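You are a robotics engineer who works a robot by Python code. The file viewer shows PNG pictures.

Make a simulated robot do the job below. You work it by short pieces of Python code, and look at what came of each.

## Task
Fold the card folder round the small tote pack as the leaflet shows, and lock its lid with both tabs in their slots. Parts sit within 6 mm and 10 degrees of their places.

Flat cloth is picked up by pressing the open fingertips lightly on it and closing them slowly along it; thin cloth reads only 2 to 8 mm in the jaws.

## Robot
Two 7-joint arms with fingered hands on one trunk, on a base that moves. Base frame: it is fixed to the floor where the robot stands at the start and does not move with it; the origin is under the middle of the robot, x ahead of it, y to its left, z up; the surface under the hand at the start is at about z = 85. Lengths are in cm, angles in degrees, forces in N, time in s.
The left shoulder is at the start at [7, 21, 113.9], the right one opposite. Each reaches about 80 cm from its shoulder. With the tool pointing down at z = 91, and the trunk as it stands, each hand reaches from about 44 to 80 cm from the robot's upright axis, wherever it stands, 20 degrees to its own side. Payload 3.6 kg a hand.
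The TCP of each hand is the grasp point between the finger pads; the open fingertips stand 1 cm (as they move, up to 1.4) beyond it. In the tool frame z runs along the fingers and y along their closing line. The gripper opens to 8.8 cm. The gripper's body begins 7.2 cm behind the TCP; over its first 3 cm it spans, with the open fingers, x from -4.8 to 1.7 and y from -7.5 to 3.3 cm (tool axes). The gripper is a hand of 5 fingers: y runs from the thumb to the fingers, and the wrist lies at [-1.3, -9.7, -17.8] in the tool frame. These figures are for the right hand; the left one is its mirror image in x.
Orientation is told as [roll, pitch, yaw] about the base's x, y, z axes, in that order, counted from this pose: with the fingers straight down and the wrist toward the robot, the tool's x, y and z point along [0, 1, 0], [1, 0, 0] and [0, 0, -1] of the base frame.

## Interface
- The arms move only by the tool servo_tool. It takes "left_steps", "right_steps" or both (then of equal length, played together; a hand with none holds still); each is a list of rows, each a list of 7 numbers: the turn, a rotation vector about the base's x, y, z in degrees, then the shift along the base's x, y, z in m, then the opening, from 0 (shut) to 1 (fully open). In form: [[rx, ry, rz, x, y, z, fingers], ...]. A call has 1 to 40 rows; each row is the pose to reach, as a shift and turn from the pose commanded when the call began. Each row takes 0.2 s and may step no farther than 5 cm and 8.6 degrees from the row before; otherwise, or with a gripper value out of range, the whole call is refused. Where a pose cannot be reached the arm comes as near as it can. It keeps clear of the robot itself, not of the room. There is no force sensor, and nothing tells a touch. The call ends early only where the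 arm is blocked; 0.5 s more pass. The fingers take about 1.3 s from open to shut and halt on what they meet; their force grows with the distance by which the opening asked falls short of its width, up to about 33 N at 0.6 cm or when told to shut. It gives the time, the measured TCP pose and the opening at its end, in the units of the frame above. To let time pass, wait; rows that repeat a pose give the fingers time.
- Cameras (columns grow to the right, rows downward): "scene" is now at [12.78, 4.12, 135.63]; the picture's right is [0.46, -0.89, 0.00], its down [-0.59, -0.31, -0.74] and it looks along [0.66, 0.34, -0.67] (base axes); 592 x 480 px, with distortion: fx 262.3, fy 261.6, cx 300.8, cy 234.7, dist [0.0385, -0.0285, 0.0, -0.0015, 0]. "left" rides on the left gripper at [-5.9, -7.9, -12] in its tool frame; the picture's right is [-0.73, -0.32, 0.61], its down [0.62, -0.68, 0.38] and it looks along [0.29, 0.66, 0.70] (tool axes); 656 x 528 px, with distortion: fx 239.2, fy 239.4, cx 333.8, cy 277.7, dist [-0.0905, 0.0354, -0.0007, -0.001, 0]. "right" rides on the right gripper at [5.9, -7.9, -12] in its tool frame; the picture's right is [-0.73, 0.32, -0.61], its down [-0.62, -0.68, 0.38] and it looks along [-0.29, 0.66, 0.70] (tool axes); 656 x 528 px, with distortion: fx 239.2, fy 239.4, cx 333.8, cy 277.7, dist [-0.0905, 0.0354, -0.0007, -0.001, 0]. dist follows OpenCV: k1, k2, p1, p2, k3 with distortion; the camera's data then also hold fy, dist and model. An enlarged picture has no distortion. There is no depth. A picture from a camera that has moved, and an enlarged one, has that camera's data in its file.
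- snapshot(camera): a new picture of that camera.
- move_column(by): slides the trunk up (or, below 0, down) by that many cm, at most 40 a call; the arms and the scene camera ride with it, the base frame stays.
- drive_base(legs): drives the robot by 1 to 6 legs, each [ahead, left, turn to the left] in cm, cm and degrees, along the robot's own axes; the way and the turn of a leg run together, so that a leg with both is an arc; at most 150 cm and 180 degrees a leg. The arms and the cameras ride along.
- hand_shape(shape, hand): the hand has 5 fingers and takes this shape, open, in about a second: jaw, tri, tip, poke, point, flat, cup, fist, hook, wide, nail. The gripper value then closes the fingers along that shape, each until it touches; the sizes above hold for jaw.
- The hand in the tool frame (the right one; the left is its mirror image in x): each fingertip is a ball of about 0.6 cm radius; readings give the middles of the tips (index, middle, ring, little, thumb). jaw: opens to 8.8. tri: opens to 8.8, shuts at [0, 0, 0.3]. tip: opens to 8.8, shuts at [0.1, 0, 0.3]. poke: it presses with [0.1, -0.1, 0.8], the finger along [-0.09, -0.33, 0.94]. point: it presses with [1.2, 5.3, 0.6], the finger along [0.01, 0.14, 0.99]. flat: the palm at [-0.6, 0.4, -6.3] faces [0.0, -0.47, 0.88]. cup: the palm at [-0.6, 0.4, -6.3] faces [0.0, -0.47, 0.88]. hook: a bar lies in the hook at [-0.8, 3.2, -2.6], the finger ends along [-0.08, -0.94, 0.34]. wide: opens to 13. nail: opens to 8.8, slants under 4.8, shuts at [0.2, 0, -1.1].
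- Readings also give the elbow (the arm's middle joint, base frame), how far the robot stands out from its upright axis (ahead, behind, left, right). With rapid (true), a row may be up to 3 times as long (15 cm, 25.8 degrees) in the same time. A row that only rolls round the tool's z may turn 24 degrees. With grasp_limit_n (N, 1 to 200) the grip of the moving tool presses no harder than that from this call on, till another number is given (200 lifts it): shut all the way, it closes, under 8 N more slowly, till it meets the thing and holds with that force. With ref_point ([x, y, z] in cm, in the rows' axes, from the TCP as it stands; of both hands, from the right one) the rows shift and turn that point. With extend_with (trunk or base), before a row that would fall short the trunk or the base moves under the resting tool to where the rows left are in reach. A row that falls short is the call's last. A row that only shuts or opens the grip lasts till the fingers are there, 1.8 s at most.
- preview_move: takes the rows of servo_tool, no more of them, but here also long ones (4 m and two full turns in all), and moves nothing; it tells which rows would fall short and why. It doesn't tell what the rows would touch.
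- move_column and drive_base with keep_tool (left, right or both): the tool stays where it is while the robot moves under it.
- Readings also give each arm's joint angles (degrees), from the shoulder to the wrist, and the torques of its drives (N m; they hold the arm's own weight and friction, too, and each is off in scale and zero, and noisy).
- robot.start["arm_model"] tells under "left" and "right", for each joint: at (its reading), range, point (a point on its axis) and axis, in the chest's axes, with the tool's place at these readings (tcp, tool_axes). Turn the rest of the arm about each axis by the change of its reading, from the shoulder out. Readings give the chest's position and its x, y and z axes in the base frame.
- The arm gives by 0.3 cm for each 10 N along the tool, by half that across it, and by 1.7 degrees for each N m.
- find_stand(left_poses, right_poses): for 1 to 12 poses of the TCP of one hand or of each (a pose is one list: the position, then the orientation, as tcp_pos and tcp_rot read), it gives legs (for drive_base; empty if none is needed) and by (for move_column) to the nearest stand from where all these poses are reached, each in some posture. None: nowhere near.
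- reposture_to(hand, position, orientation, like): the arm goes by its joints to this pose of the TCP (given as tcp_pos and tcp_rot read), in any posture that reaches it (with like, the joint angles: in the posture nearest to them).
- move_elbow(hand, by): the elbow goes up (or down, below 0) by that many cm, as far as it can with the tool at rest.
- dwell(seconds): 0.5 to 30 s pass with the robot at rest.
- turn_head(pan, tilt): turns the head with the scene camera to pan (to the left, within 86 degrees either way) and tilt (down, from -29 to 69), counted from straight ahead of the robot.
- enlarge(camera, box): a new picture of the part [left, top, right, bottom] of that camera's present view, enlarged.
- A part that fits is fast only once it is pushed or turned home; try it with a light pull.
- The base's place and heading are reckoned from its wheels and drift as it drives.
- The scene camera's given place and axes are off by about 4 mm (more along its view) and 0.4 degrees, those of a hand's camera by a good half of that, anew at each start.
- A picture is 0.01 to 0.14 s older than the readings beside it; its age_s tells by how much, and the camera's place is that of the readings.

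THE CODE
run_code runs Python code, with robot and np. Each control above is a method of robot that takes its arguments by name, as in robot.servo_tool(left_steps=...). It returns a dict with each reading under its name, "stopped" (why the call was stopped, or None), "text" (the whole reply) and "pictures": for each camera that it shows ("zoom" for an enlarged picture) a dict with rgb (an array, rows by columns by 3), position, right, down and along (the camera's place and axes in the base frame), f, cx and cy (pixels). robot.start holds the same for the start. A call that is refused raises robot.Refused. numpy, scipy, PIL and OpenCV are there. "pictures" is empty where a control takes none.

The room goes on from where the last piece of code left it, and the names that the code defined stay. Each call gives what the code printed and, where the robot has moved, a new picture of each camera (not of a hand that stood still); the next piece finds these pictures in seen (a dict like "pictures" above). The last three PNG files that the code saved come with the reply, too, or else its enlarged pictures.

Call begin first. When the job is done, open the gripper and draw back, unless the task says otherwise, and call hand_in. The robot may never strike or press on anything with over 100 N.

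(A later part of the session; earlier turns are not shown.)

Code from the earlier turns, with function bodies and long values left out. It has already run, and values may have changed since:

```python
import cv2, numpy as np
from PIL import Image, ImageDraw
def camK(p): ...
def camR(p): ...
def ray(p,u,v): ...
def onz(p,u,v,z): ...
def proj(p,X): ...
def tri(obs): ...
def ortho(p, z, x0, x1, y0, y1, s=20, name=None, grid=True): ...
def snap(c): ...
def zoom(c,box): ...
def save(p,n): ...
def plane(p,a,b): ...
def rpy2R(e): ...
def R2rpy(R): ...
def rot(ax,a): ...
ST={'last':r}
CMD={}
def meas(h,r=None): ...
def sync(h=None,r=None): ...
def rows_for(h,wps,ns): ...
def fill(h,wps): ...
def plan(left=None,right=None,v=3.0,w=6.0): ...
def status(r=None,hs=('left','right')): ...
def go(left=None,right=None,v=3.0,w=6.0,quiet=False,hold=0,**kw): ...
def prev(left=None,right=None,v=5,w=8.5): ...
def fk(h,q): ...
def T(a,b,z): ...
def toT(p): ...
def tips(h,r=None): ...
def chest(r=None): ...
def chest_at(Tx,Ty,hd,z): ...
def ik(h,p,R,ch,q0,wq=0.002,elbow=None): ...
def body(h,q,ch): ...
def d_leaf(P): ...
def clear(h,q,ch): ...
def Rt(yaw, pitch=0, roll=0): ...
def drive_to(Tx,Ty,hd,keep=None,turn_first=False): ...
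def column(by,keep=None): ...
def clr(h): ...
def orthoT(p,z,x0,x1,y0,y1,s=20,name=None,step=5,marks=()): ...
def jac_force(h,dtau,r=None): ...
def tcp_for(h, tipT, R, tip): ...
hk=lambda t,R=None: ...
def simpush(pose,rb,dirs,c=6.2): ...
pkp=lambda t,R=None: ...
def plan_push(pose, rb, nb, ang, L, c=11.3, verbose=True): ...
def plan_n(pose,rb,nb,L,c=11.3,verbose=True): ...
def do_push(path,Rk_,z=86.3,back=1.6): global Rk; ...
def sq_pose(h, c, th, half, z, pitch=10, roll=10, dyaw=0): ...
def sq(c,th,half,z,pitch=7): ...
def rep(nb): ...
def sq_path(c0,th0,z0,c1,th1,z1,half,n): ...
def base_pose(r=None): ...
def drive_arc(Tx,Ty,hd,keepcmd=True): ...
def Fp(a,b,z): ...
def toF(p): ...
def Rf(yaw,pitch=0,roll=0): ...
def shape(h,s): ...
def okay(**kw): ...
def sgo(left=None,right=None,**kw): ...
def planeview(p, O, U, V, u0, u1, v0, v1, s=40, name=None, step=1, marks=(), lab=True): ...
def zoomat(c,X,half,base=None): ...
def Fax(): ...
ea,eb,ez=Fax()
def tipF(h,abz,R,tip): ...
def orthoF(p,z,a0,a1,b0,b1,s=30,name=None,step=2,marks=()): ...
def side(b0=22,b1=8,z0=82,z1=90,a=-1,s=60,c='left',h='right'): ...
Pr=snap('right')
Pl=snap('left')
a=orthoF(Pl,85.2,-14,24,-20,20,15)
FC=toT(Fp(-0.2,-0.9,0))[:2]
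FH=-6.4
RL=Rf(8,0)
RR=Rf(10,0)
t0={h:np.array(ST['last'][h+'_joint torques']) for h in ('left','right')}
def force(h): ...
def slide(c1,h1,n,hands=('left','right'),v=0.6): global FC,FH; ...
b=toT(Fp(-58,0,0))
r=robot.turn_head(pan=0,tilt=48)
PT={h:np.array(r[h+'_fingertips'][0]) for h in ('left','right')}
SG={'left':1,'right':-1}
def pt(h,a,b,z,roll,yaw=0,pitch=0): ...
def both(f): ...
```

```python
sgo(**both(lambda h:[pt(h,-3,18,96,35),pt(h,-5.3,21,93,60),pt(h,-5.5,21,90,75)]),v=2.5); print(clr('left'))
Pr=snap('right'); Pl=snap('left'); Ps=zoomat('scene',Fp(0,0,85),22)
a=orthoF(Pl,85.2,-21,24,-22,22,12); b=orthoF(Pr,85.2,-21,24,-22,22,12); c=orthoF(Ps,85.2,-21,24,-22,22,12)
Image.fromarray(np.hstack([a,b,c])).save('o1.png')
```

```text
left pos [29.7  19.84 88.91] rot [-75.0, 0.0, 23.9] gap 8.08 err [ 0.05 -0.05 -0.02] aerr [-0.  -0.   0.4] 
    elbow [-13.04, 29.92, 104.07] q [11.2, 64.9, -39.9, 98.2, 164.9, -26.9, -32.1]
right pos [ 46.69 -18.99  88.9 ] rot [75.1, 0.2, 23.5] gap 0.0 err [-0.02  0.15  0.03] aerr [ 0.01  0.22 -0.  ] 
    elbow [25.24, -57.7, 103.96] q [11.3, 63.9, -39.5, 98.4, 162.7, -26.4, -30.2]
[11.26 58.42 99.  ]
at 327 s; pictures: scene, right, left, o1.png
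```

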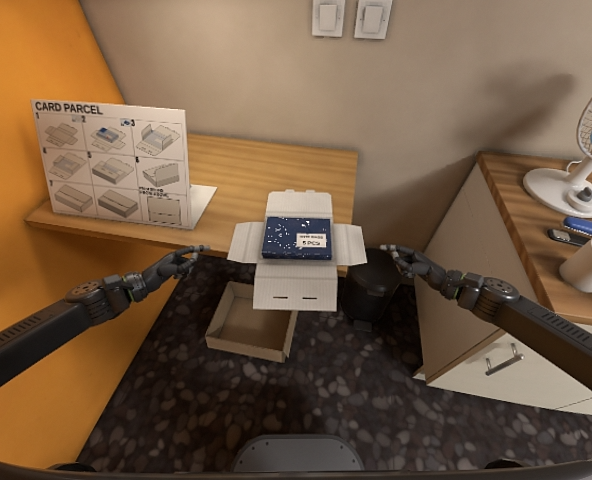

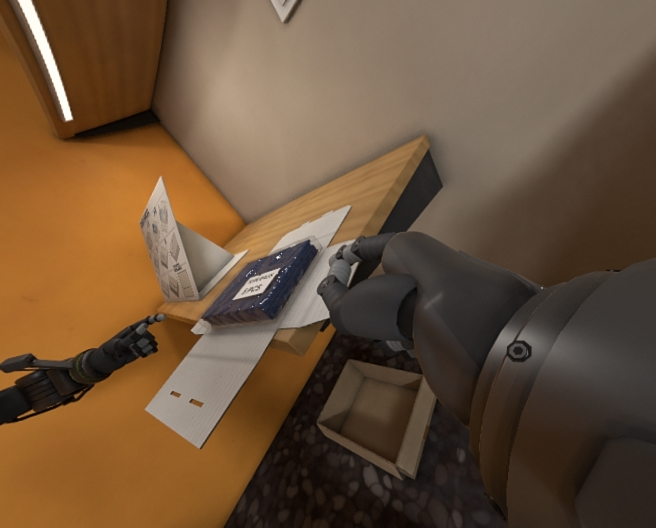

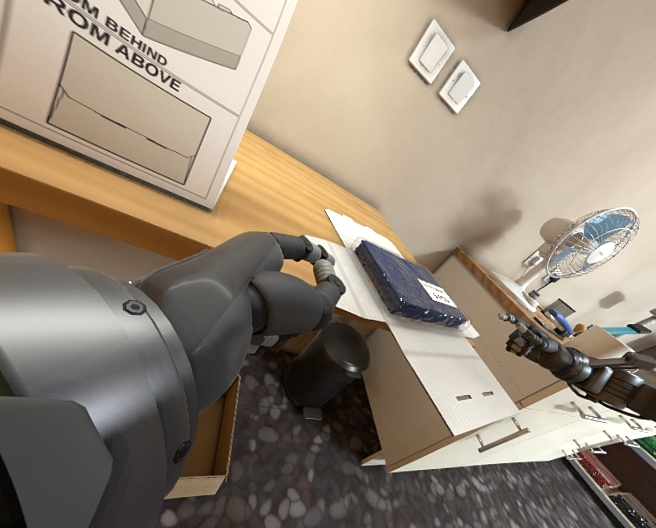

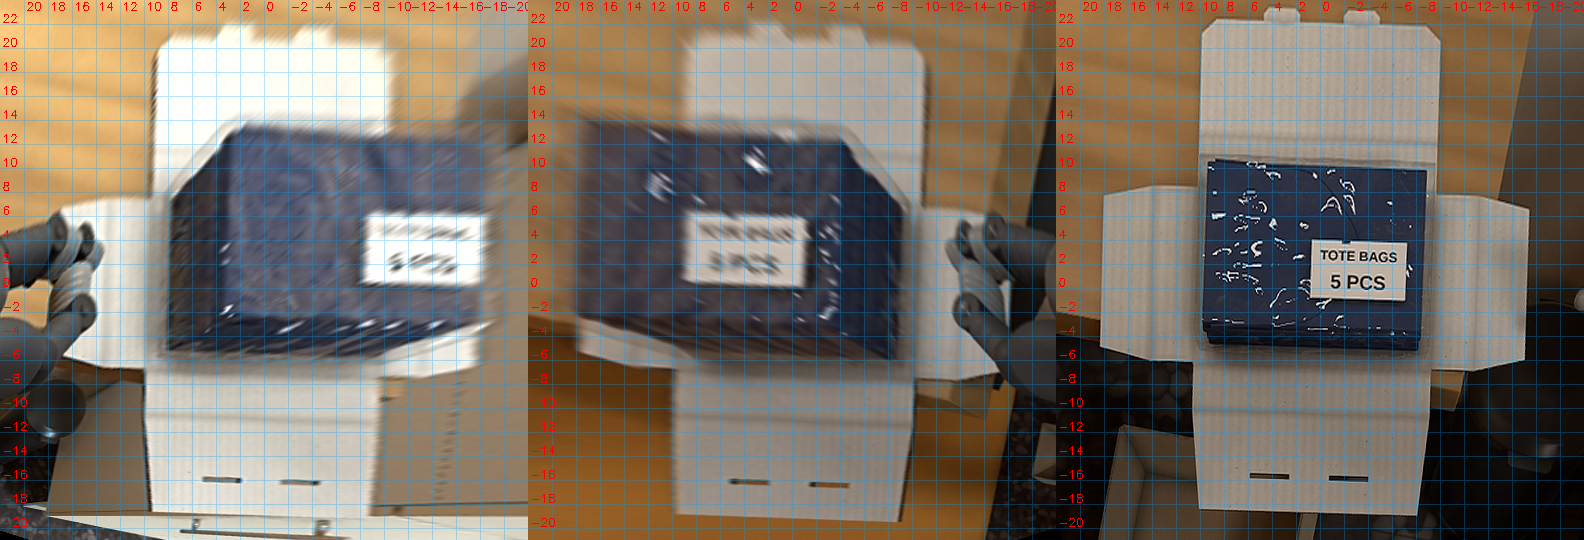

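```python
FH=10.3; FC=toT(Fp(-0.1,0.1,0))[:2]
def arc(th,rho=6.3,off=0.7):
    t=np.radians(th); return 9.95+rho*np.cos(t)+off*np.sin(t), 85.15+rho*np.sin(t)-off*np.cos(t)
AA={'left':-5.55,'right':-4.5}
sgo(**both(lambda h:[pt(h,AA[h],20.2,88,75),pt(h,AA[h],20.0,83.6,75)]),v=1.5)
sgo(**both(lambda h:[pt(h,AA[h],16.2,83.6,75)]),v=1.0)
save(zoomat('scene',Fp(0,0,85),22),'a1.png')
sgo(**both(lambda h:[pt(h,AA[h],*arc(th),75-th/3) for th in range(0,46,5)]),v=0.6)
save(zoomat('scene',Fp(0,0,85),22),'a2.png')
```

```text
left pos [30.11 19.38 82.56] rot [-74.9, 0.1, 22.0] gap 8.08 err [-0.19 -0.16  0.03] aerr [0.06 0.13 0.2 ] 
    elbow [-11.62, 26.5, 97.7] q [7.0, 50.7, -31.3, 84.9, 147.6, -36.9, -27.3]
right pos [ 46.37 -17.69  82.5 ] rot [75.2, 0.1, 21.4] gap 0.0 err [-0.06  0.04  0.03] aerr [ 0.15  0.17 -0.4 ] 
    elbow [22.53, -54.09, 97.12] q [4.4, 49.7, -30.0, 89.0, 146.1, -30.5, -26.2]
left pos [31.59 15.79 82.66] rot [-74.9, 0.1, 22.0] gap 8.08 err [-0.13 -0.22  0.13] aerr [0.06 0.13 0.2 ] 
    elbow [-11.24, 25.07, 96.62] q [6.3, 47.2, -30.7, 89.1, 139.7, -32.3, -21.7]
right pos [ 45.15 -14.09  82.4 ] rot [75.1, 0.1, 21.4] gap 0.0 err [ 0.13  0.11 -0.07] aerr [ 0.06  0.13 -0.4 ] 
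    elbow [22.38, -52.53, 95.63] q [4.9, 45.7, -30.8, 92.0, 137.3, -26.1, -19.9]
left pos [32.17 14.98 88.09] rot [-60.2, 0.1, 22.1] gap 0.05 err [ 0.07 -0.07 -0.06] aerr [-0.22  0.02  0.3 ] 
    elbow [-10.04, 31.58, 105.9] q [28.9, 66.0, -58.3, 108.2, 116.2, -11.7, 11.6]
right pos [ 44.6  -13.1   88.03] rot [60.4, 0.2, 21.5] gap 0.0 err [-0.04  0.16 -0.07] aerr [ 0.3   0.33 -0.3 ] 
    elbow [31.02, -55.68, 109.12] q [51.5, 67.6, -87.0, 111.0, 118.4, 2.0, 16.4]
at 333 s; pictures: scene, right, left, a1.png, a2.png
```

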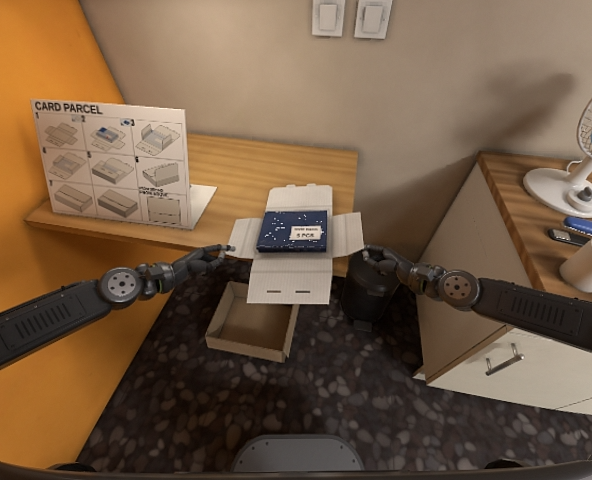

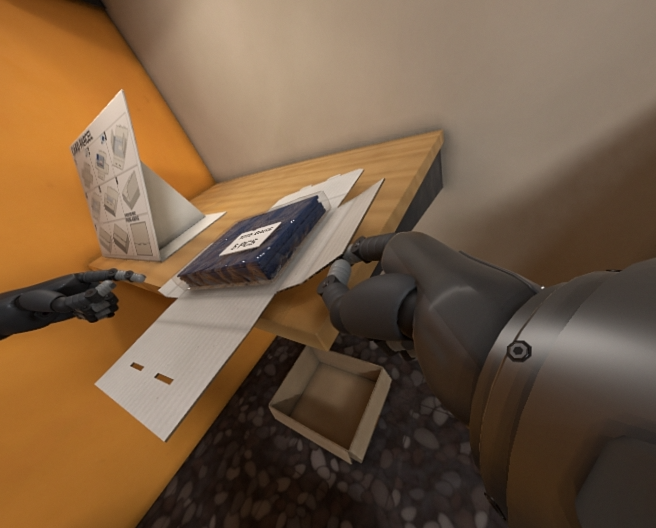

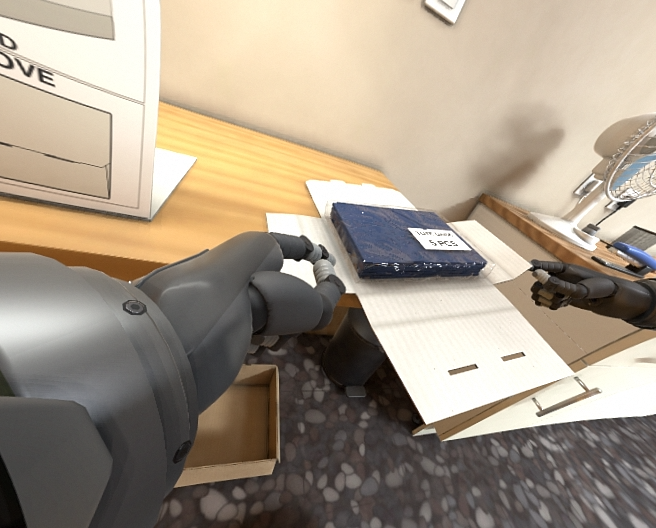

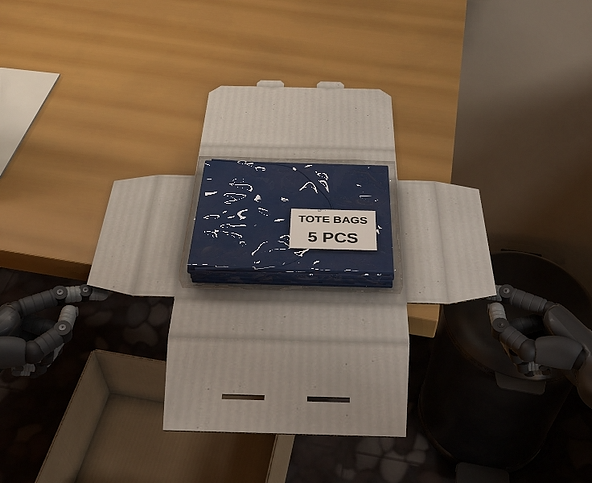

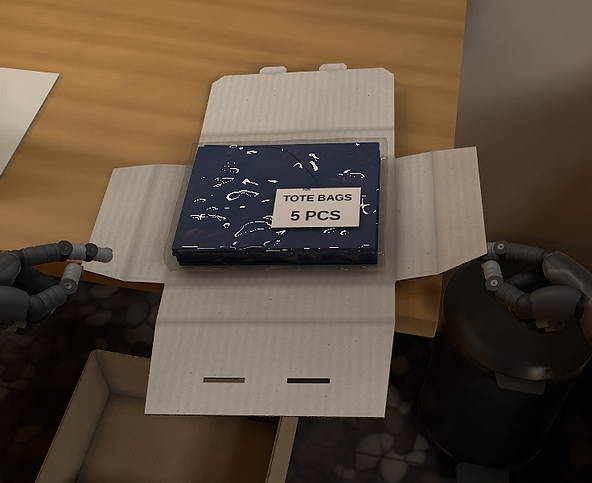

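```python
Zs=zoomat('scene',Fp(0,-10,87),10); Zl=zoomat('left',Fp(0,-10,87),10); Zr=zoomat('right',Fp(0,-10,87),9)
save(Zs,'a1.png'); save(Zl,'a2.png'); save(Zr,'a3.png')
```

```text
at 333 s; pictures: a1.png, a2.png, a3.png
```

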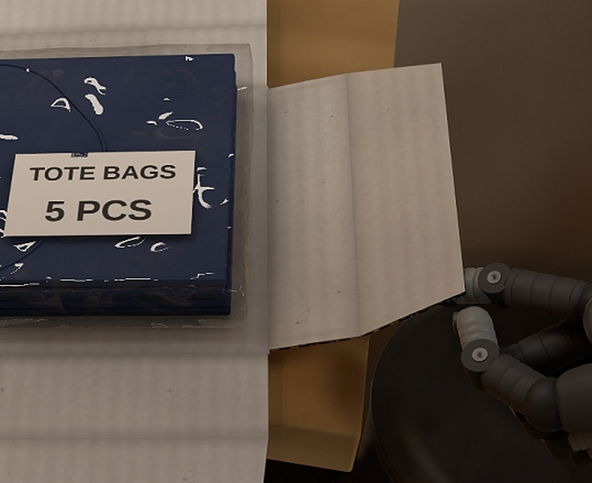

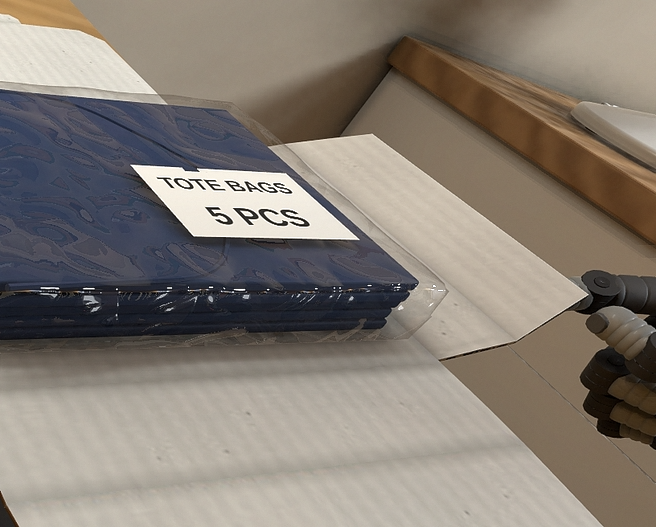

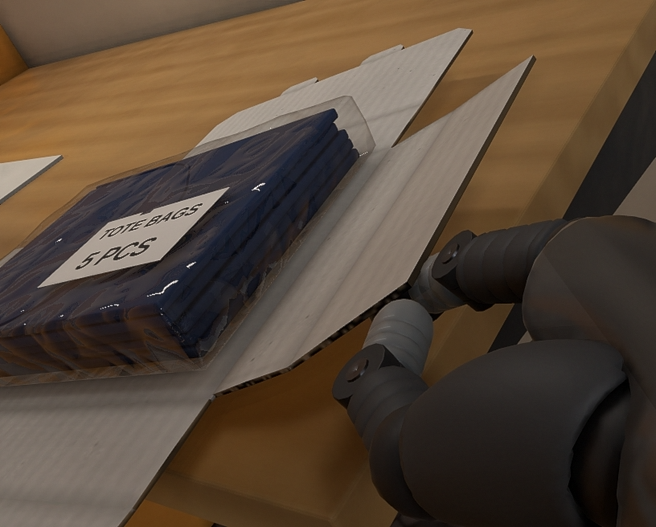

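```python
for n,l,r_ in [('tip near',(589,295),(409,282)),('tip far',(373,134),(532,56)),('crease near',(517,342),(291,367)),('base NR',(440,361),(214,394))]:
    X,e=tri([(Zl,*l),(Zr,*r_)]); print(n,toF(X),np.round(e,2))
for n,s_,r_ in [('tip near',(465,291),(409,282)),('tip far',(441,63),(532,56)),('crease near',(362,336),(291,367)),('base NR',(270,351),(214,394))]:
    X,e=tri([(Zs,*s_),(Zr,*r_)]); print(n,toF(X),np.round(e,2))
print(toF(tips('right'))[0])
b45,z45=arc(45)
go(right=[pt('right',-4.5,b45-0.3,z45-2,62),pt('right',-4.5,b45,85,66),pt('right',-4.5,b45+0.5,83.4,70),pt('right',-4.5,21,83.4,70)],left=[pt('left',-5.5,16,91,55)]*4,v=0.6)
Ps=zoomat('scene',Fp(0,0,85),24); save(Ps,'a1.png'); orthoF(Ps,85.2,-21,26,-22,24,15,'o1.png')
```

```text
tip near [ -5.89 -16.17  90.72] [0.19 0.19]
tip far [  6.32 -16.77  90.73] [0.17 0.17]
crease near [ -6.69 -12.44  88.88] [0.17 0.17]
base NR [-6.56 -9.1  87.72] [0.15 0.15]
tip near [ -4.85 -15.64  89.93] [0.17 0.17]
tip far [  8.07 -16.34  89.95] [0.03 0.03]
crease near [ -5.96 -11.85  88.28] [0.24 0.24]
base NR [-5.93 -8.43 87.16] [0.23 0.23]
[ -4.44 -14.83  88.91]
left pos [31.56 15.98 90.09] rot [-55.0, 0.1, 22.1] gap 0.05 err [-0.15 -0.19 -0.  ] aerr [-0.04  0.09  0.3 ] 
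    elbow [-10.13, 32.62, 109.75] q [44.4, 71.7, -72.8, 112.4, 100.2, -10.2, 31.0]
right pos [ 46.79 -18.61  82.2 ] rot [69.9, -0.2, 21.8] gap 8.05 err [-0.04  0.14 -0.1 ] aerr [-0.02 -0.22 -0.  ] 
    elbow [21.7, -54.72, 97.24] q [1.7, 49.0, -24.1, 90.9, 132.1, -31.1, -16.9]
at 338 s; pictures: scene, right, left, a1.png, o1.png
```

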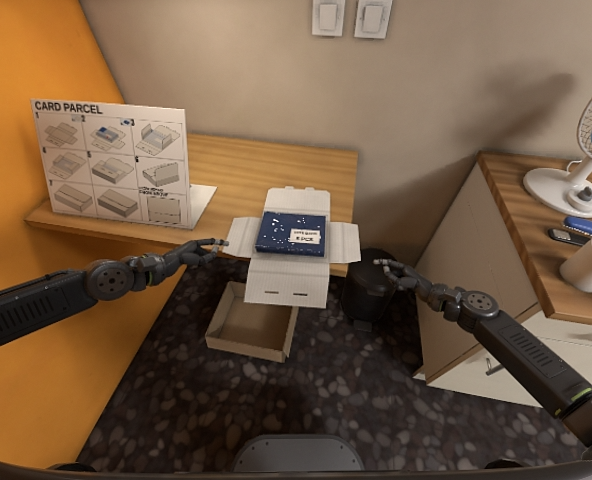

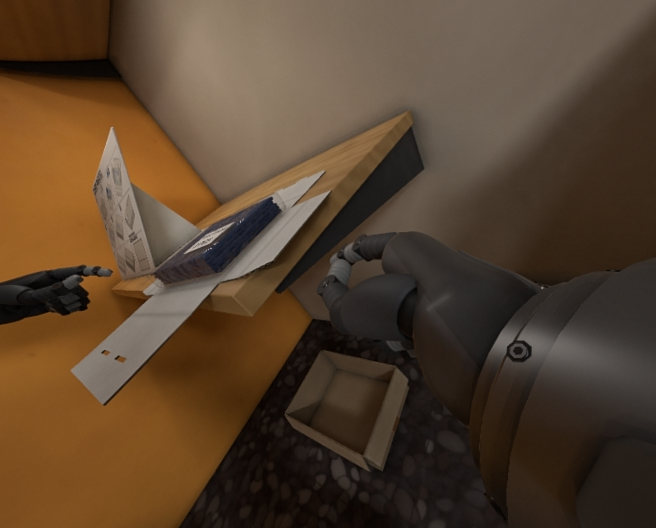

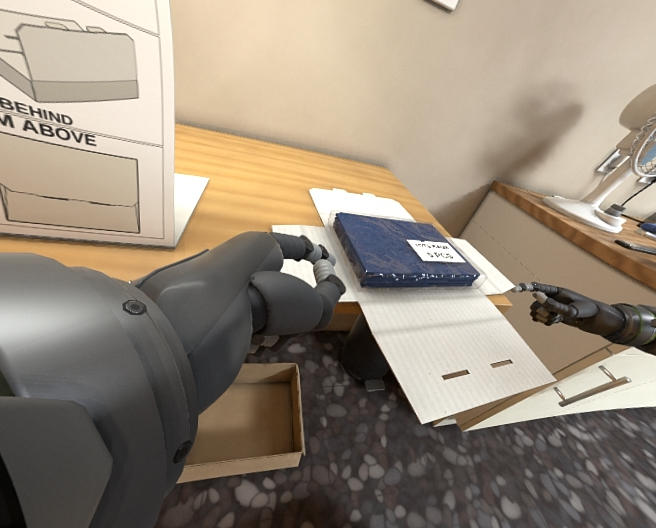

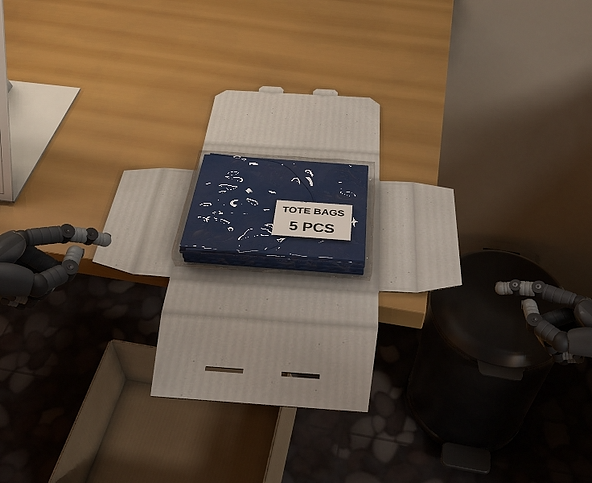

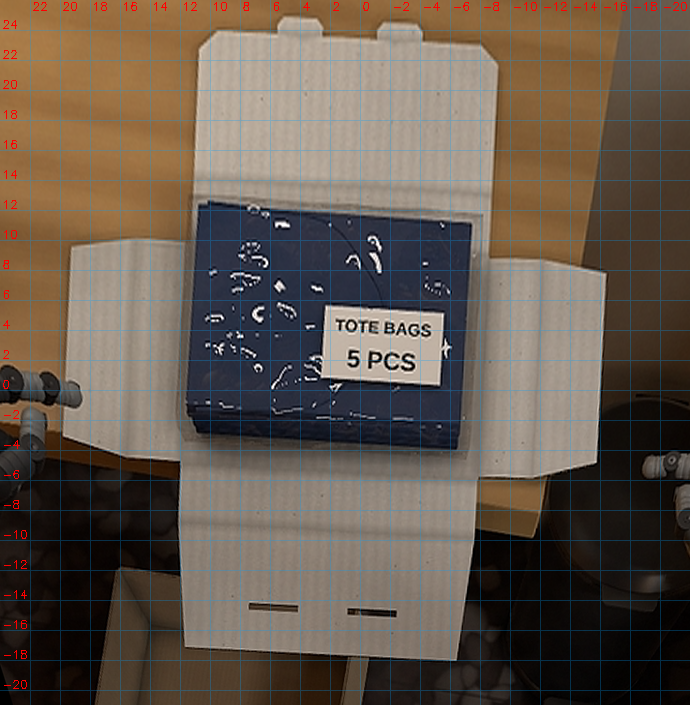

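```python
FC=toT(Fp(1.35,1.3,0))[:2]; FH-=2.9
go(left=[pt('left',-3,14,97,35)],v=2.5,quiet=True)
shape('left','jaw')
RL=Rf(-35,0,0)
sgo(left=[(Fp(0,0,94),RL,0.7),(Fp(0,0,89.6),)],right=[pt('right',0,21,83.5,75),pt('right',0,16.3,83.5,75)],v=2)
t0={h:np.array(ST['last'][h+'_joint torques']) for h in ('left','right')}
for zz in (89.0,88.7,88.45,88.2,88.0):
    go(left=[(Fp(0,0,zz),)],quiet=True); F=force('left'); print(zz,F,tips('left')[:,2])
    if F[2]>6.5: break
sgo(right=[pt('right',0,*arc(th),75-th/3) for th in range(0,61,5)],v=0.6); print(force('left'),force('right'))
save(zoomat('scene',Fp(0,-5,87),16),'a1.png')
```

```text
left pos [48.66  6.26 89.68] rot [-0.1, -0.2, -15.9] gap 6.04 err [-0.01 -0.17  0.08] aerr [-0.15 -0.16  0.2 ] 
    elbow [14.3, 24.67, 110.85] q [75.4, 26.5, -88.0, 84.9, 62.1, -49.6, 25.6]
right pos [ 49.1  -11.09  82.34] rot [75.2, 0.3, 18.2] gap 0.0 err [-0.02 -0.13 -0.03] aerr [ 0.09  0.35 -0.7 ] 
    elbow [23.88, -49.17, 94.59] q [11.9, 38.9, -31.6, 84.5, 129.3, -25.5, -13.6]
89.0 [-2.4   1.02  2.57] [88.69 88.81 89.04 90.2  88.79]
88.7 [-3.24  1.24  7.37] [88.49 88.6  88.83 89.99 88.55]
right pos [48.46 -8.68 89.21] rot [55.1, -0.1, 18.3] gap 0.0 err [ 0.06  0.18 -0.09] aerr [ 0.13 -0.06 -0.6 ] 
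    elbow [37.35, -48.76, 116.01] q [89.7, 54.1, -127.3, 107.2, 137.9, 15.4, 14.0]
[-0.99 -0.53  7.14] [-16.59 -23.75  11.13]
at 350 s; pictures: scene, right, left, a1.png
```

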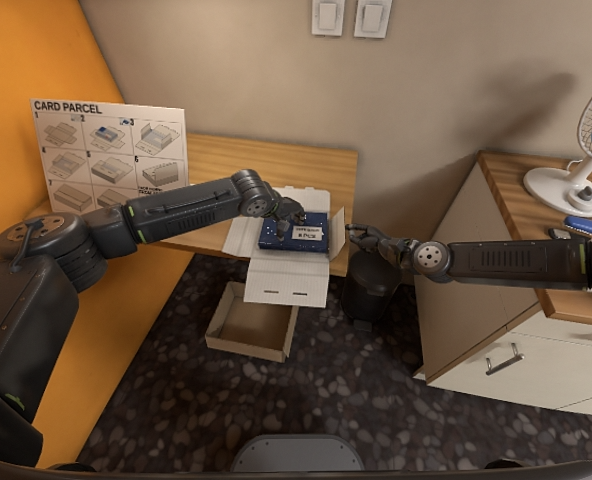

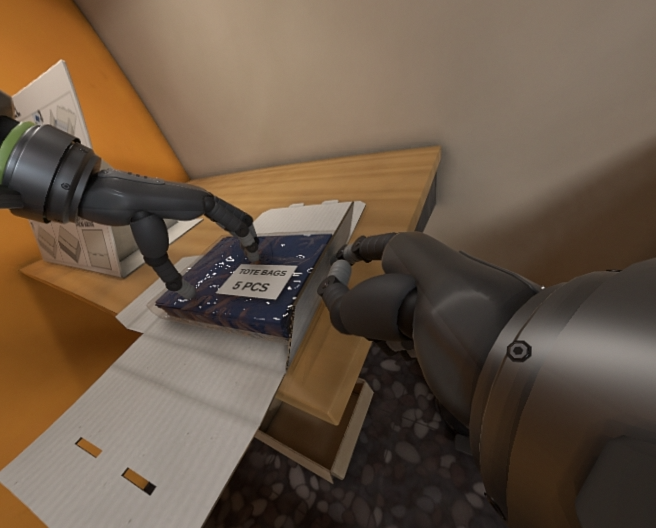

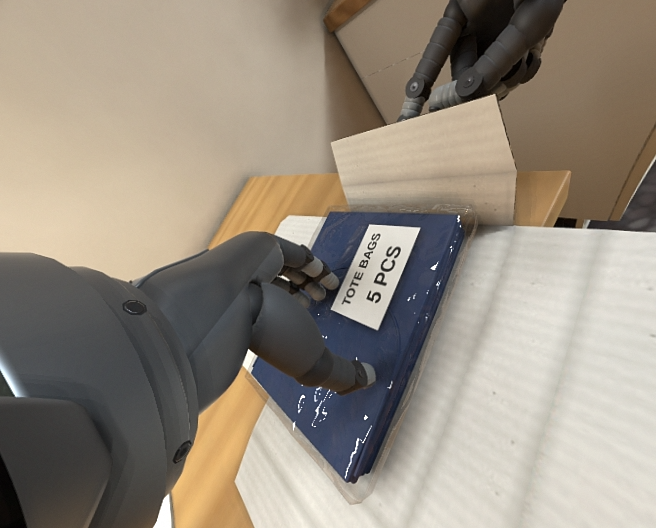

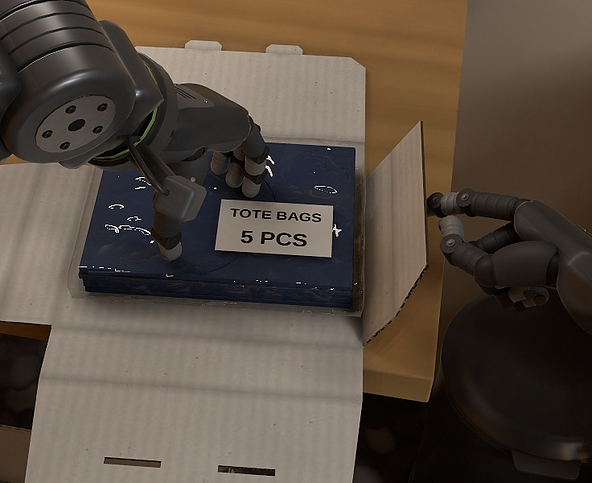

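```python
sgo(right=[pt('right',0,*arc(th),75-th/3) for th in range(65,106,5)],v=0.6); print(force('left'))
ea,eb,ez=Fax()
def prof(c,a,b0,b1,z0=84,z1=95,s=40,marks=()):
    Z=zoomat(c,Fp(a,(b0+b1)/2,(z0+z1)/2),max(abs(b0-b1),z1-z0)/2*1.0); return planeview(Z,Fp(a,0,0),Fax()[1],ez,b0,b1,z0,z1,s,marks=marks)
i1=prof('scene',-7.2,-4,-20)
sgo(right=[pt('right',0,*arc(th),75-th/3) for th in range(95,39,-10)],v=1.0,quiet=True)
i2=prof('scene',-7.2,-4,-20)
Image.fromarray(np.hstack([i1,i2])).save('a1.png')
```

```text
right hand would fall short: row 9 (row 9: joint 3, 5 at its end (1 is at the shoulder); short by 0.6 cm and 3.0 degrees; another posture of the arm reaches the last pose; with extend_with the robot looks for a place from which the rows are in reach)
right fingertips at the last pose, as now bent (base frame): [[51.7, -1.9, 91.4], [47.6, -8.2, 93.8], [47.8, -9.5, 93.3], [48.1, -10.4, 92.9], [49.5, -4.0, 93.3]]
Traceback (most recent call last):
  File "code73", line 1, in <module>
    sgo(right=[pt('right',0,*arc(th),75-th/3) for th in range(65,106,5)],v=0.6); print(force('left'))
    ~~~^^^^^^^^^^^^^^^^^^^^^^^^^^^^^^^^^^^^^^^^^^^^^^^^^^^^^^^^^^^^^^^^^^^^^^^^
  File "code58", line 10, in sgo
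    if not okay(left=left,right=right): raise RuntimeError('not in reach')
                                        ^^^^^^^^^^^^^^^^^^^^^^^^^^^^^^^^^^
RuntimeError: not in reach
at 350 s; pictures: scene
```

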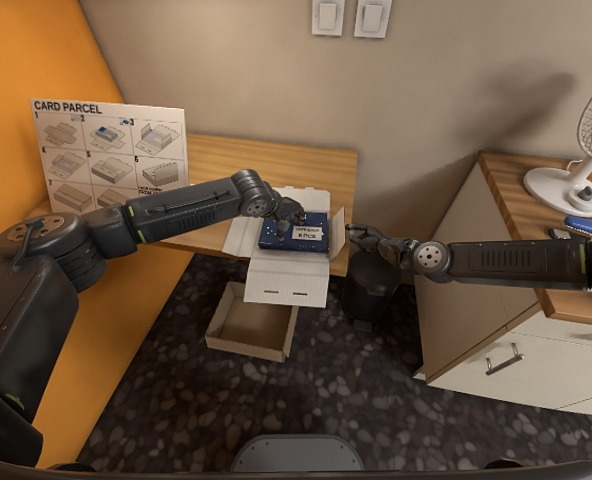

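```python
r=robot.move_elbow(hand='right',by=-8); sync('right',r); status(hs=['right'])
sgo(right=[pt('right',0,*arc(th),55) for th in range(65,106,5)],v=0.6); print(force('left'))
ea,eb,ez=Fax()
def prof(c,a,b0,b1,z0=84,z1=95,s=40,marks=()):
    Z=zoomat(c,Fp(a,(b0+b1)/2,(z0+z1)/2),max(abs(b0-b1),z1-z0)/2*1.0); return planeview(Z,Fp(a,0,0),Fax()[1],ez,b0,b1,z0,z1,s,marks=marks)
save(zoomat('right',Fp(-3,-9,88),8),'a2.png')
i1=prof('right',-7.2,-4,-20)
sgo(right=[pt('right',0,*arc(th),55) for th in range(95,44,-10)],v=1.0,quiet=True)
i2=prof('right',-7.2,-4,-20)
Image.fromarray(np.hstack([i1,i2])).save('a1.png')
```

```text
right pos [48.47 -8.67 89.2 ] rot [55.2, 0.0, 18.4] gap 8.06 err [0. 0. 0.] aerr [0. 0. 0.] 
    elbow [36.34, -50.05, 113.47] q [79.4, 57.1, -114.1, 106.7, 154.9, 11.8, -8.4]
right pos [46.85 -4.38 90.55] rot [54.6, 0.0, 18.7] gap 8.06 err [-0.03  0.02  0.09] aerr [-0.38 -0.13 -0.2 ] 
    elbow [38.61, -46.12, 116.22] q [88.8, 48.5, -123.9, 108.4, 157.2, 19.3, -2.8]
[-0.89  1.71  7.39]
at 356 s; pictures: scene, right, a2.png, a1.png
```

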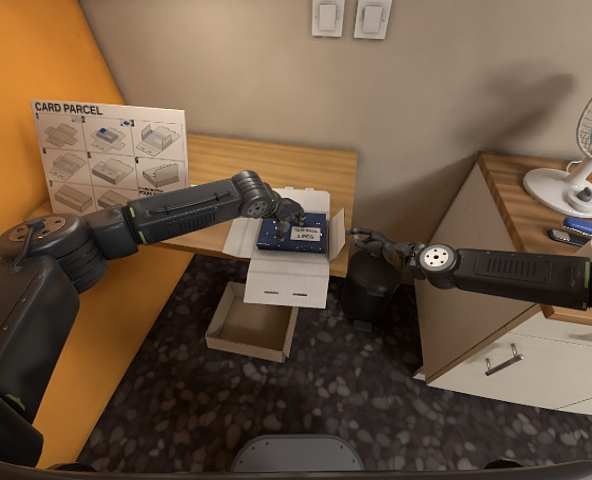

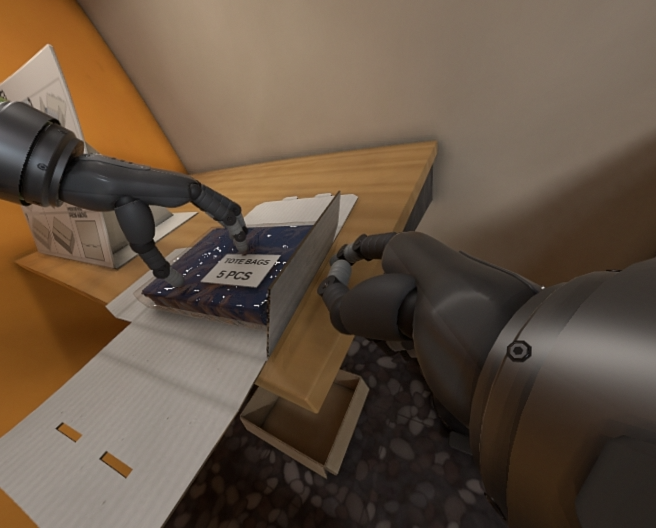

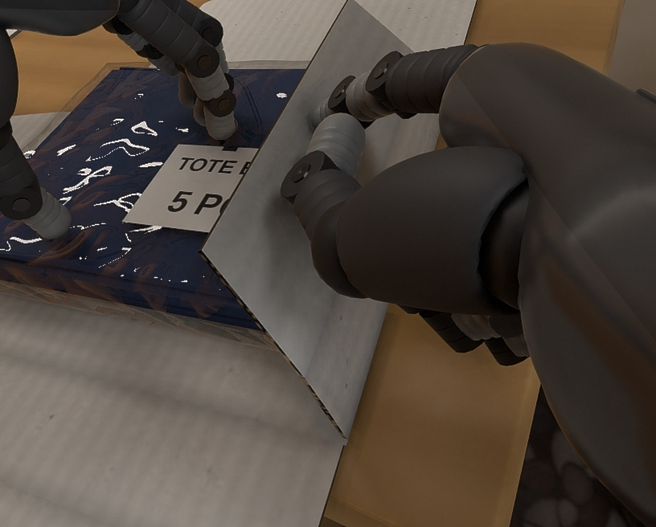

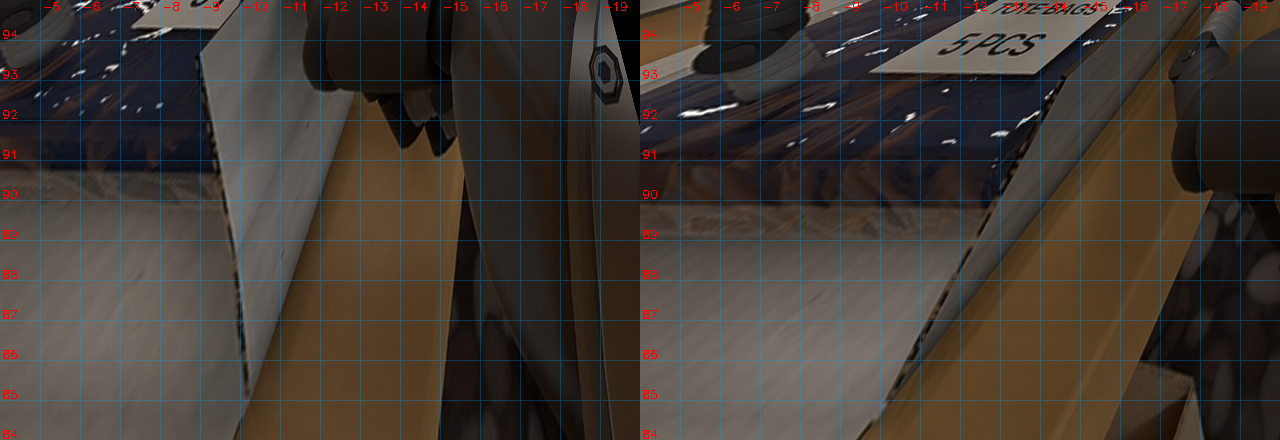

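```python
i0=prof('scene',-7.2,-5,-17,s=35)
sgo(right=[pt('right',0,*arc(th),55) for th in range(55,111,5)],v=0.8,quiet=True)
i1=prof('scene',-7.2,-5,-17,s=35)
r=robot.dwell(seconds=10)
sgo(right=[pt('right',0,*arc(th),55) for th in range(95,44,-10)],v=1.0,quiet=True)
i2=prof('scene',-7.2,-5,-17,s=35)
Image.fromarray(np.hstack([i0,i1,i2])).save('a1.png')
```

```text
at 372 s; pictures: scene, right, left, a1.png
```

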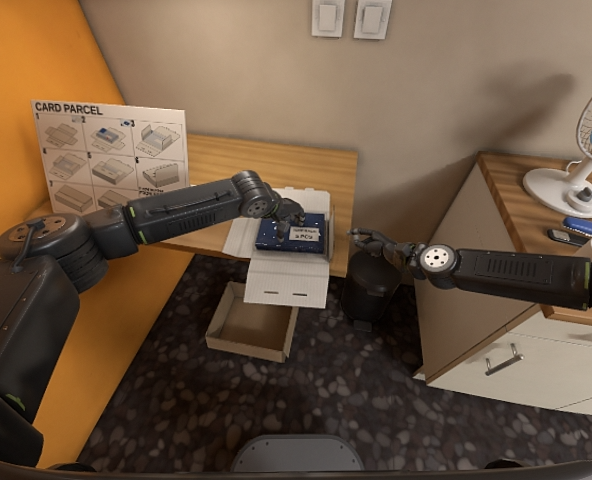

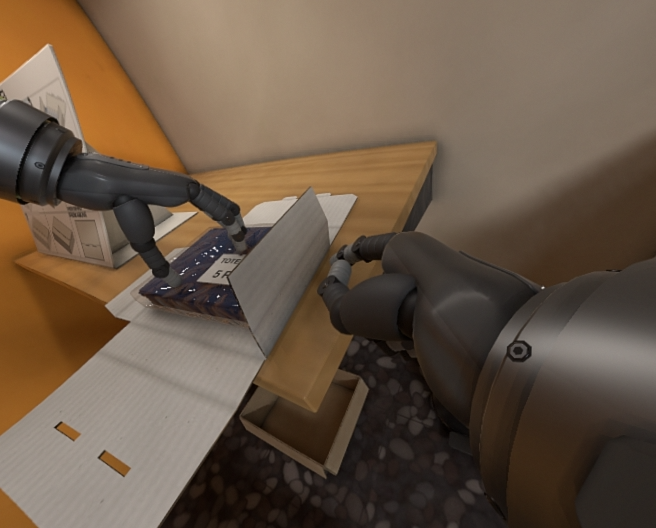

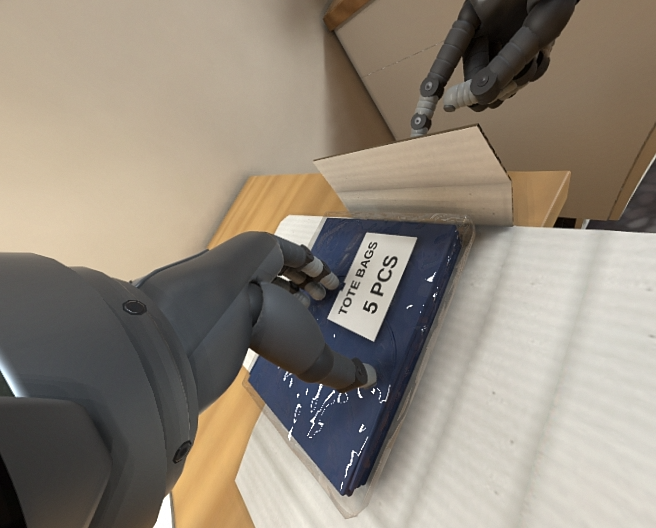

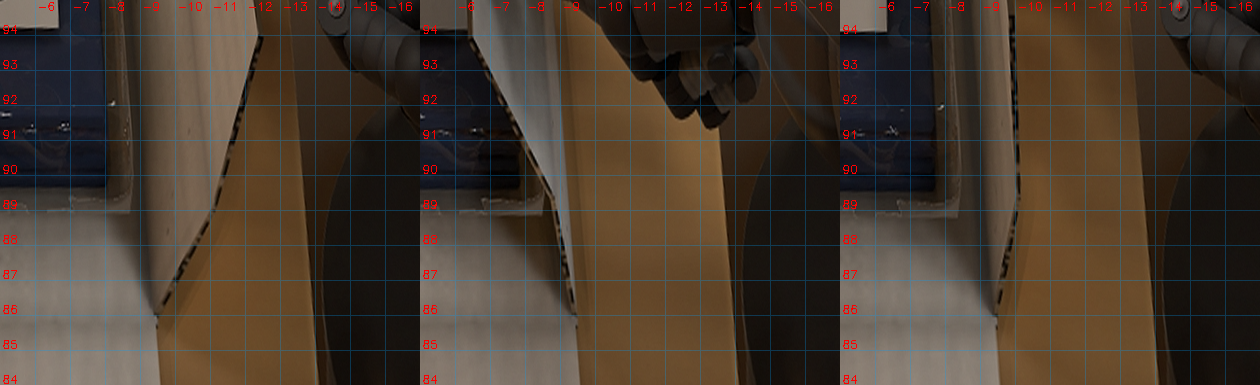

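```python
go(left=[(CMD['left'][0]+[0,0,4],),(Fp(-2,16,96),Rf(-10,0,-25))],right=[pt('right',0,19,91,55),pt('right',0,17,99,45)],v=2)
shape('left','point'); shape('right','jaw')
r=robot.reposture_to(hand='right',position=[float(x) for x in Fp(8,-6,101)],orientation=[float(x) for x in R2rpy(Rf(15,0,0))],like=[95,40,-110,85,65,-45,55]); sync('right',r); status(hs=['right'])
sgo(right=[(Fp(15,1,95),Rf(15,0),0.0),(Fp(15,1,86.7),)],v=2)
t0={h:np.array(ST['last'][h+'_joint torques']) for h in ('left','right')}
go(right=[(Fp(15,1,85.7),)],v=0.4,quiet=True); print(force('right'))
go(right=[(Fp(12.4,1,85.7),)],v=0.4); print(force('right'))
go(right=[(Fp(12.4,1,87),),(Fp(12.4,1,96),)],v=1.5,quiet=True)
Ps=zoomat('scene',Fp(0,0,85),24); orthoF(Ps,85.2,-24,24,-20,24,15,'o1.png')
```

```text
STOPPED None
time_s: 375.5
right hand out of reach, approached as far as the arm can: row 11 (row 11: joint 3, 5 at its end (1 is at the shoulder); short by 0.9 cm and 1.0 degrees)
left joints allow a turn about the tool's z of: [70.0, -110.0]
right joints allow a turn about the tool's z of: [0.0, -10.0]
left pos [42.43 19.29 95.75] rot [-22.3, -0.4, 6.3] gap 6.12 err [ 0.83 -1.63 -0.25] aerr [ 2.73 -0.04 -2.59] 
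    elbow [2.97, 31.84, 112.06] q [72.5, 51.6, -76.6, 93.7, 82.0, -47.4, 29.8]
right pos [ 49.6  -12.52  96.3 ] rot [47.3, -0.2, 19.5] gap 0.0 err [ 0.08 -0.4  -1.87] aerr [2.24 0.57 0.6 ] 
    elbow [35.67, -50.83, 124.61] q [119.3, 55.7, -148.2, 115.2, 159.8, 9.5, -1.4]
Traceback (most recent call last):
  File "code76", line 1, in <module>
    go(left=[(CMD['left'][0]+[0,0,4],),(Fp(-2,16,96),Rf(-10,0,-25))],right=[pt('right',0,19,91,55),pt('right',0,17,99,45)],v=2)
    ~~^^^^^^^^^^^^^^^^^^^^^^^^^^^^^^^^^^^^^^^^^^^^^^^^^^^^^^^^^^^^^^^^^^^^^^^^^^^^^^^^^^^^^^^^^^^^^^^^^^^^^^^^^^^^^^^^^^^^^^^^^
  File "code9", line 75, in go
    raise RuntimeError('move ended early')
RuntimeError: move ended early
at 376 s; pictures: scene, right, left
```

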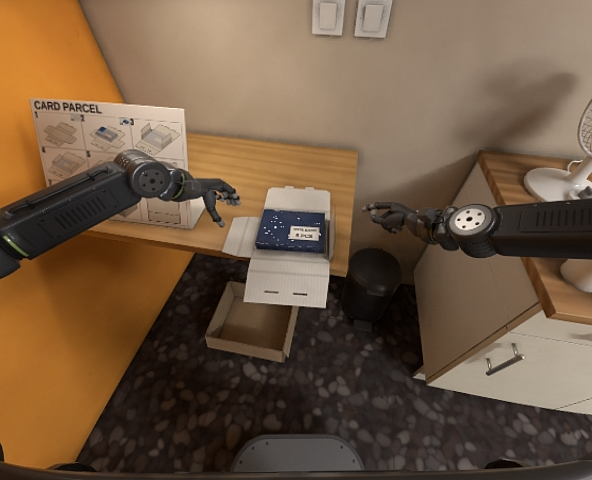

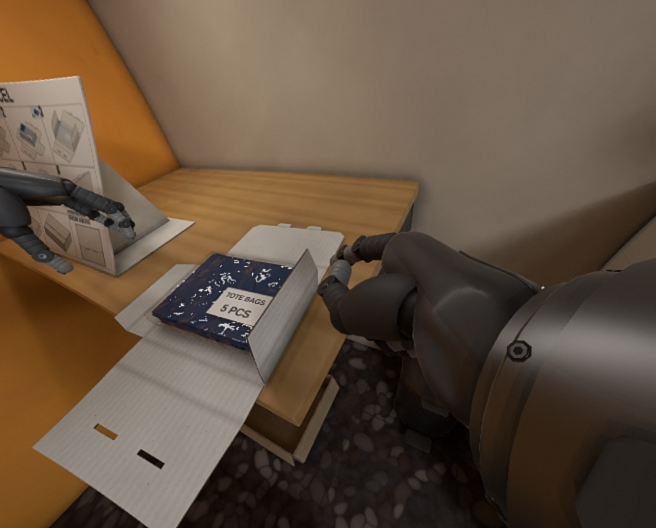

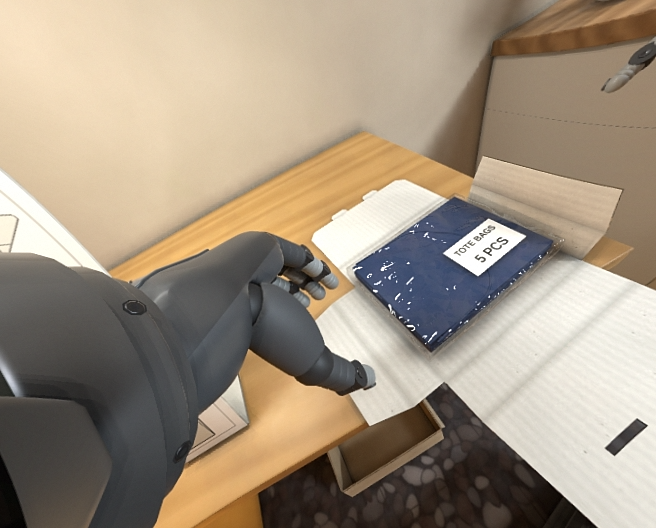

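```python
sgo(right=[pt('right',0,26,97,60)],v=2)
shape('left','point'); shape('right','jaw')
def repost(h,p,R,like):
    r=robot.reposture_to(hand=h,position=[float(x) for x in p],orientation=[float(x) for x in R2rpy(R)],like=[float(x) for x in like]); sync(h,r); print(r['stopped']); status(hs=[h]); return r
repost('right',Fp(2,-24,104),Rf(10,0,15),[85,60,-95,95,75,-40,40])
sgo(right=[(Fp(12,-4,102),Rf(15,0),0.0),(Fp(15,1,95),),(Fp(15,1,86.7),)],v=2)
t0={h:np.array(ST['last'][h+'_joint torques']) for h in ('left','right')}
go(right=[(Fp(15,1,85.7),)],v=0.4,quiet=True); print(force('right'))
go(right=[(Fp(12.4,1,85.7),)],v=0.4); print(force('right'))
go(right=[(Fp(12.4,1,87),),(Fp(12.4,1,96),)],v=1.5,quiet=True)
Ps=zoomat('scene',Fp(0,0,85),24); orthoF(Ps,85.2,-24,24,-20,24,15,'o1.png')
```

```text
right pos [ 52.41 -20.5   96.12] rot [59.8, -0.1, 18.8] gap 0.0 err [ 0.05 -0.09  0.13] aerr [-0.16 -0.16 -0.1 ] 
    elbow [29.68, -58.87, 114.89] q [74.4, 78.0, -97.4, 105.6, 156.5, -13.7, -11.2]
None
right pos [ 58.35 -15.59 104.02] rot [15.0, 0.2, 28.9] gap 8.21 err [0. 0. 0.] aerr [0. 0. 0.] 
    elbow [36.8, -50.15, 119.33] q [95.7, 57.7, -91.5, 97.4, 81.5, -55.1, 42.9]
right hand would fall short: row 7, 8, 9 (row 7: the arm is stretched; short by 2.1 cm and 0.0 degrees; no clear posture reaches the last pose from here; it does with the base 10.0 cm ahead and 0.0 to the left; with extend_with the robot looks for a place from which the rows are in reach)
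right fingertips at the last pose, as now bent (base frame): [[66.2, 15.3, 86.4], [67.2, 14.2, 86.4], [68.0, 13.1, 86.7], [68.4, 11.8, 88.3], [58.3, 9.5, 86.6]]
Traceback (most recent call last):
  File "code77", line 6, in <module>
    sgo(right=[(Fp(12,-4,102),Rf(15,0),0.0),(Fp(15,1,95),),(Fp(15,1,86.7),)],v=2)
    ~~~^^^^^^^^^^^^^^^^^^^^^^^^^^^^^^^^^^^^^^^^^^^^^^^^^^^^^^^^^^^^^^^^^^^^^^^^^^
  File "code58", line 10, in sgo
    if not okay(left=left,right=right): raise RuntimeError('not in reach')
                                        ^^^^^^^^^^^^^^^^^^^^^^^^^^^^^^^^^^
RuntimeError: not in reach
at 382 s; pictures: scene, right, left
```

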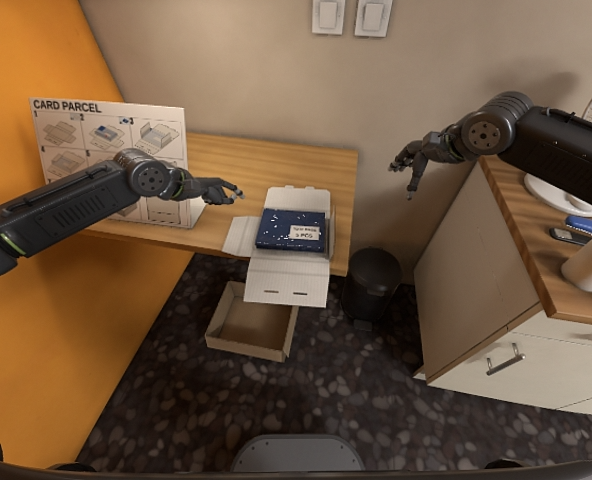

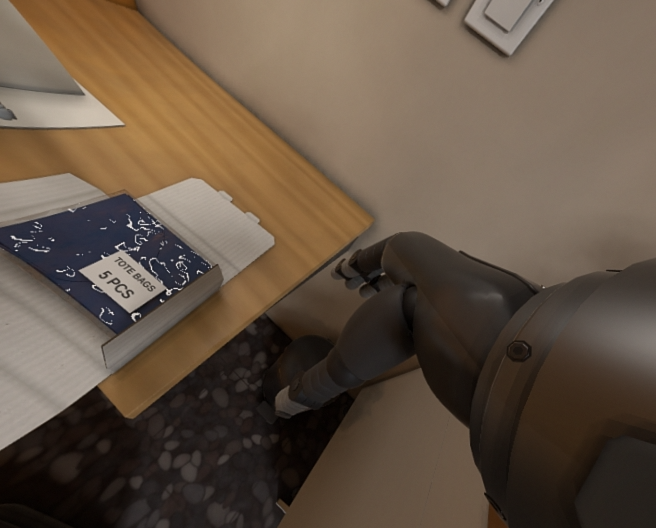

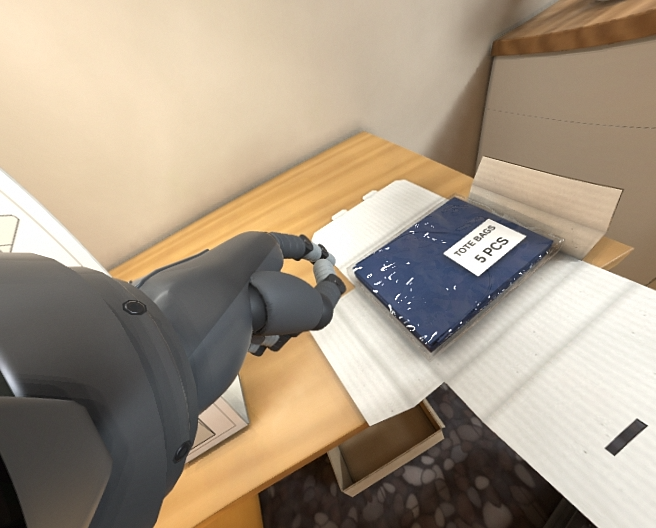

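```python
b=toT(Fp(-53,0,0)); r=drive_to(b[0],b[1],FH,keep='both')
sgo(right=[(Fp(12,-4,102),Rf(15,5),0.0),(Fp(15,1,95),),(Fp(15,1,86.7),)],v=2)
t0={h:np.array(ST['last'][h+'_joint torques']) for h in ('left','right')}
go(right=[(Fp(15,1,85.65),)],v=0.4,quiet=True); print(force('right'))
go(right=[(Fp(12.4,1,85.65),)],v=0.4); print(force('right'))
go(right=[(Fp(12.4,1,87),),(Fp(12.4,1,96),),(Fp(4,-6,100),)],v=1.5,quiet=True)
Ps=zoomat('scene',Fp(0,0,85),24); orthoF(Ps,85.2,-24,24,-20,24,15,'o1.png'); orthoF(snap('left'),85.2,-24,24,-20,24,15,'o2.png')
```

```text
drive None [ -3.18 -10.08   0.  ] 7.699999999999999
right pos [62.55 12.   86.57] rot [0.2, -5.1, 33.7] gap 0.0 err [ 0.01 -0.24 -0.13] aerr [ 0.22  0.03 -0.18] 
    elbow [41.43, -20.91, 111.49] q [77.9, 9.8, -98.3, 59.4, 50.1, -44.4, 54.9]
[ 0.43 -2.61  8.23]
right pos [60.09 11.36 86.06] rot [0.0, -5.3, 33.7] gap 0.0 err [ 0.01 -0.04  0.41] aerr [ 0.17 -0.25 -0.2 ] 
    elbow [41.75, -22.53, 111.63] q [78.5, 12.8, -100.6, 68.2, 45.4, -46.8, 62.9]
[4.03 3.07 5.22]
at 397 s; pictures: scene, right, left, o1.png, o2.png
```

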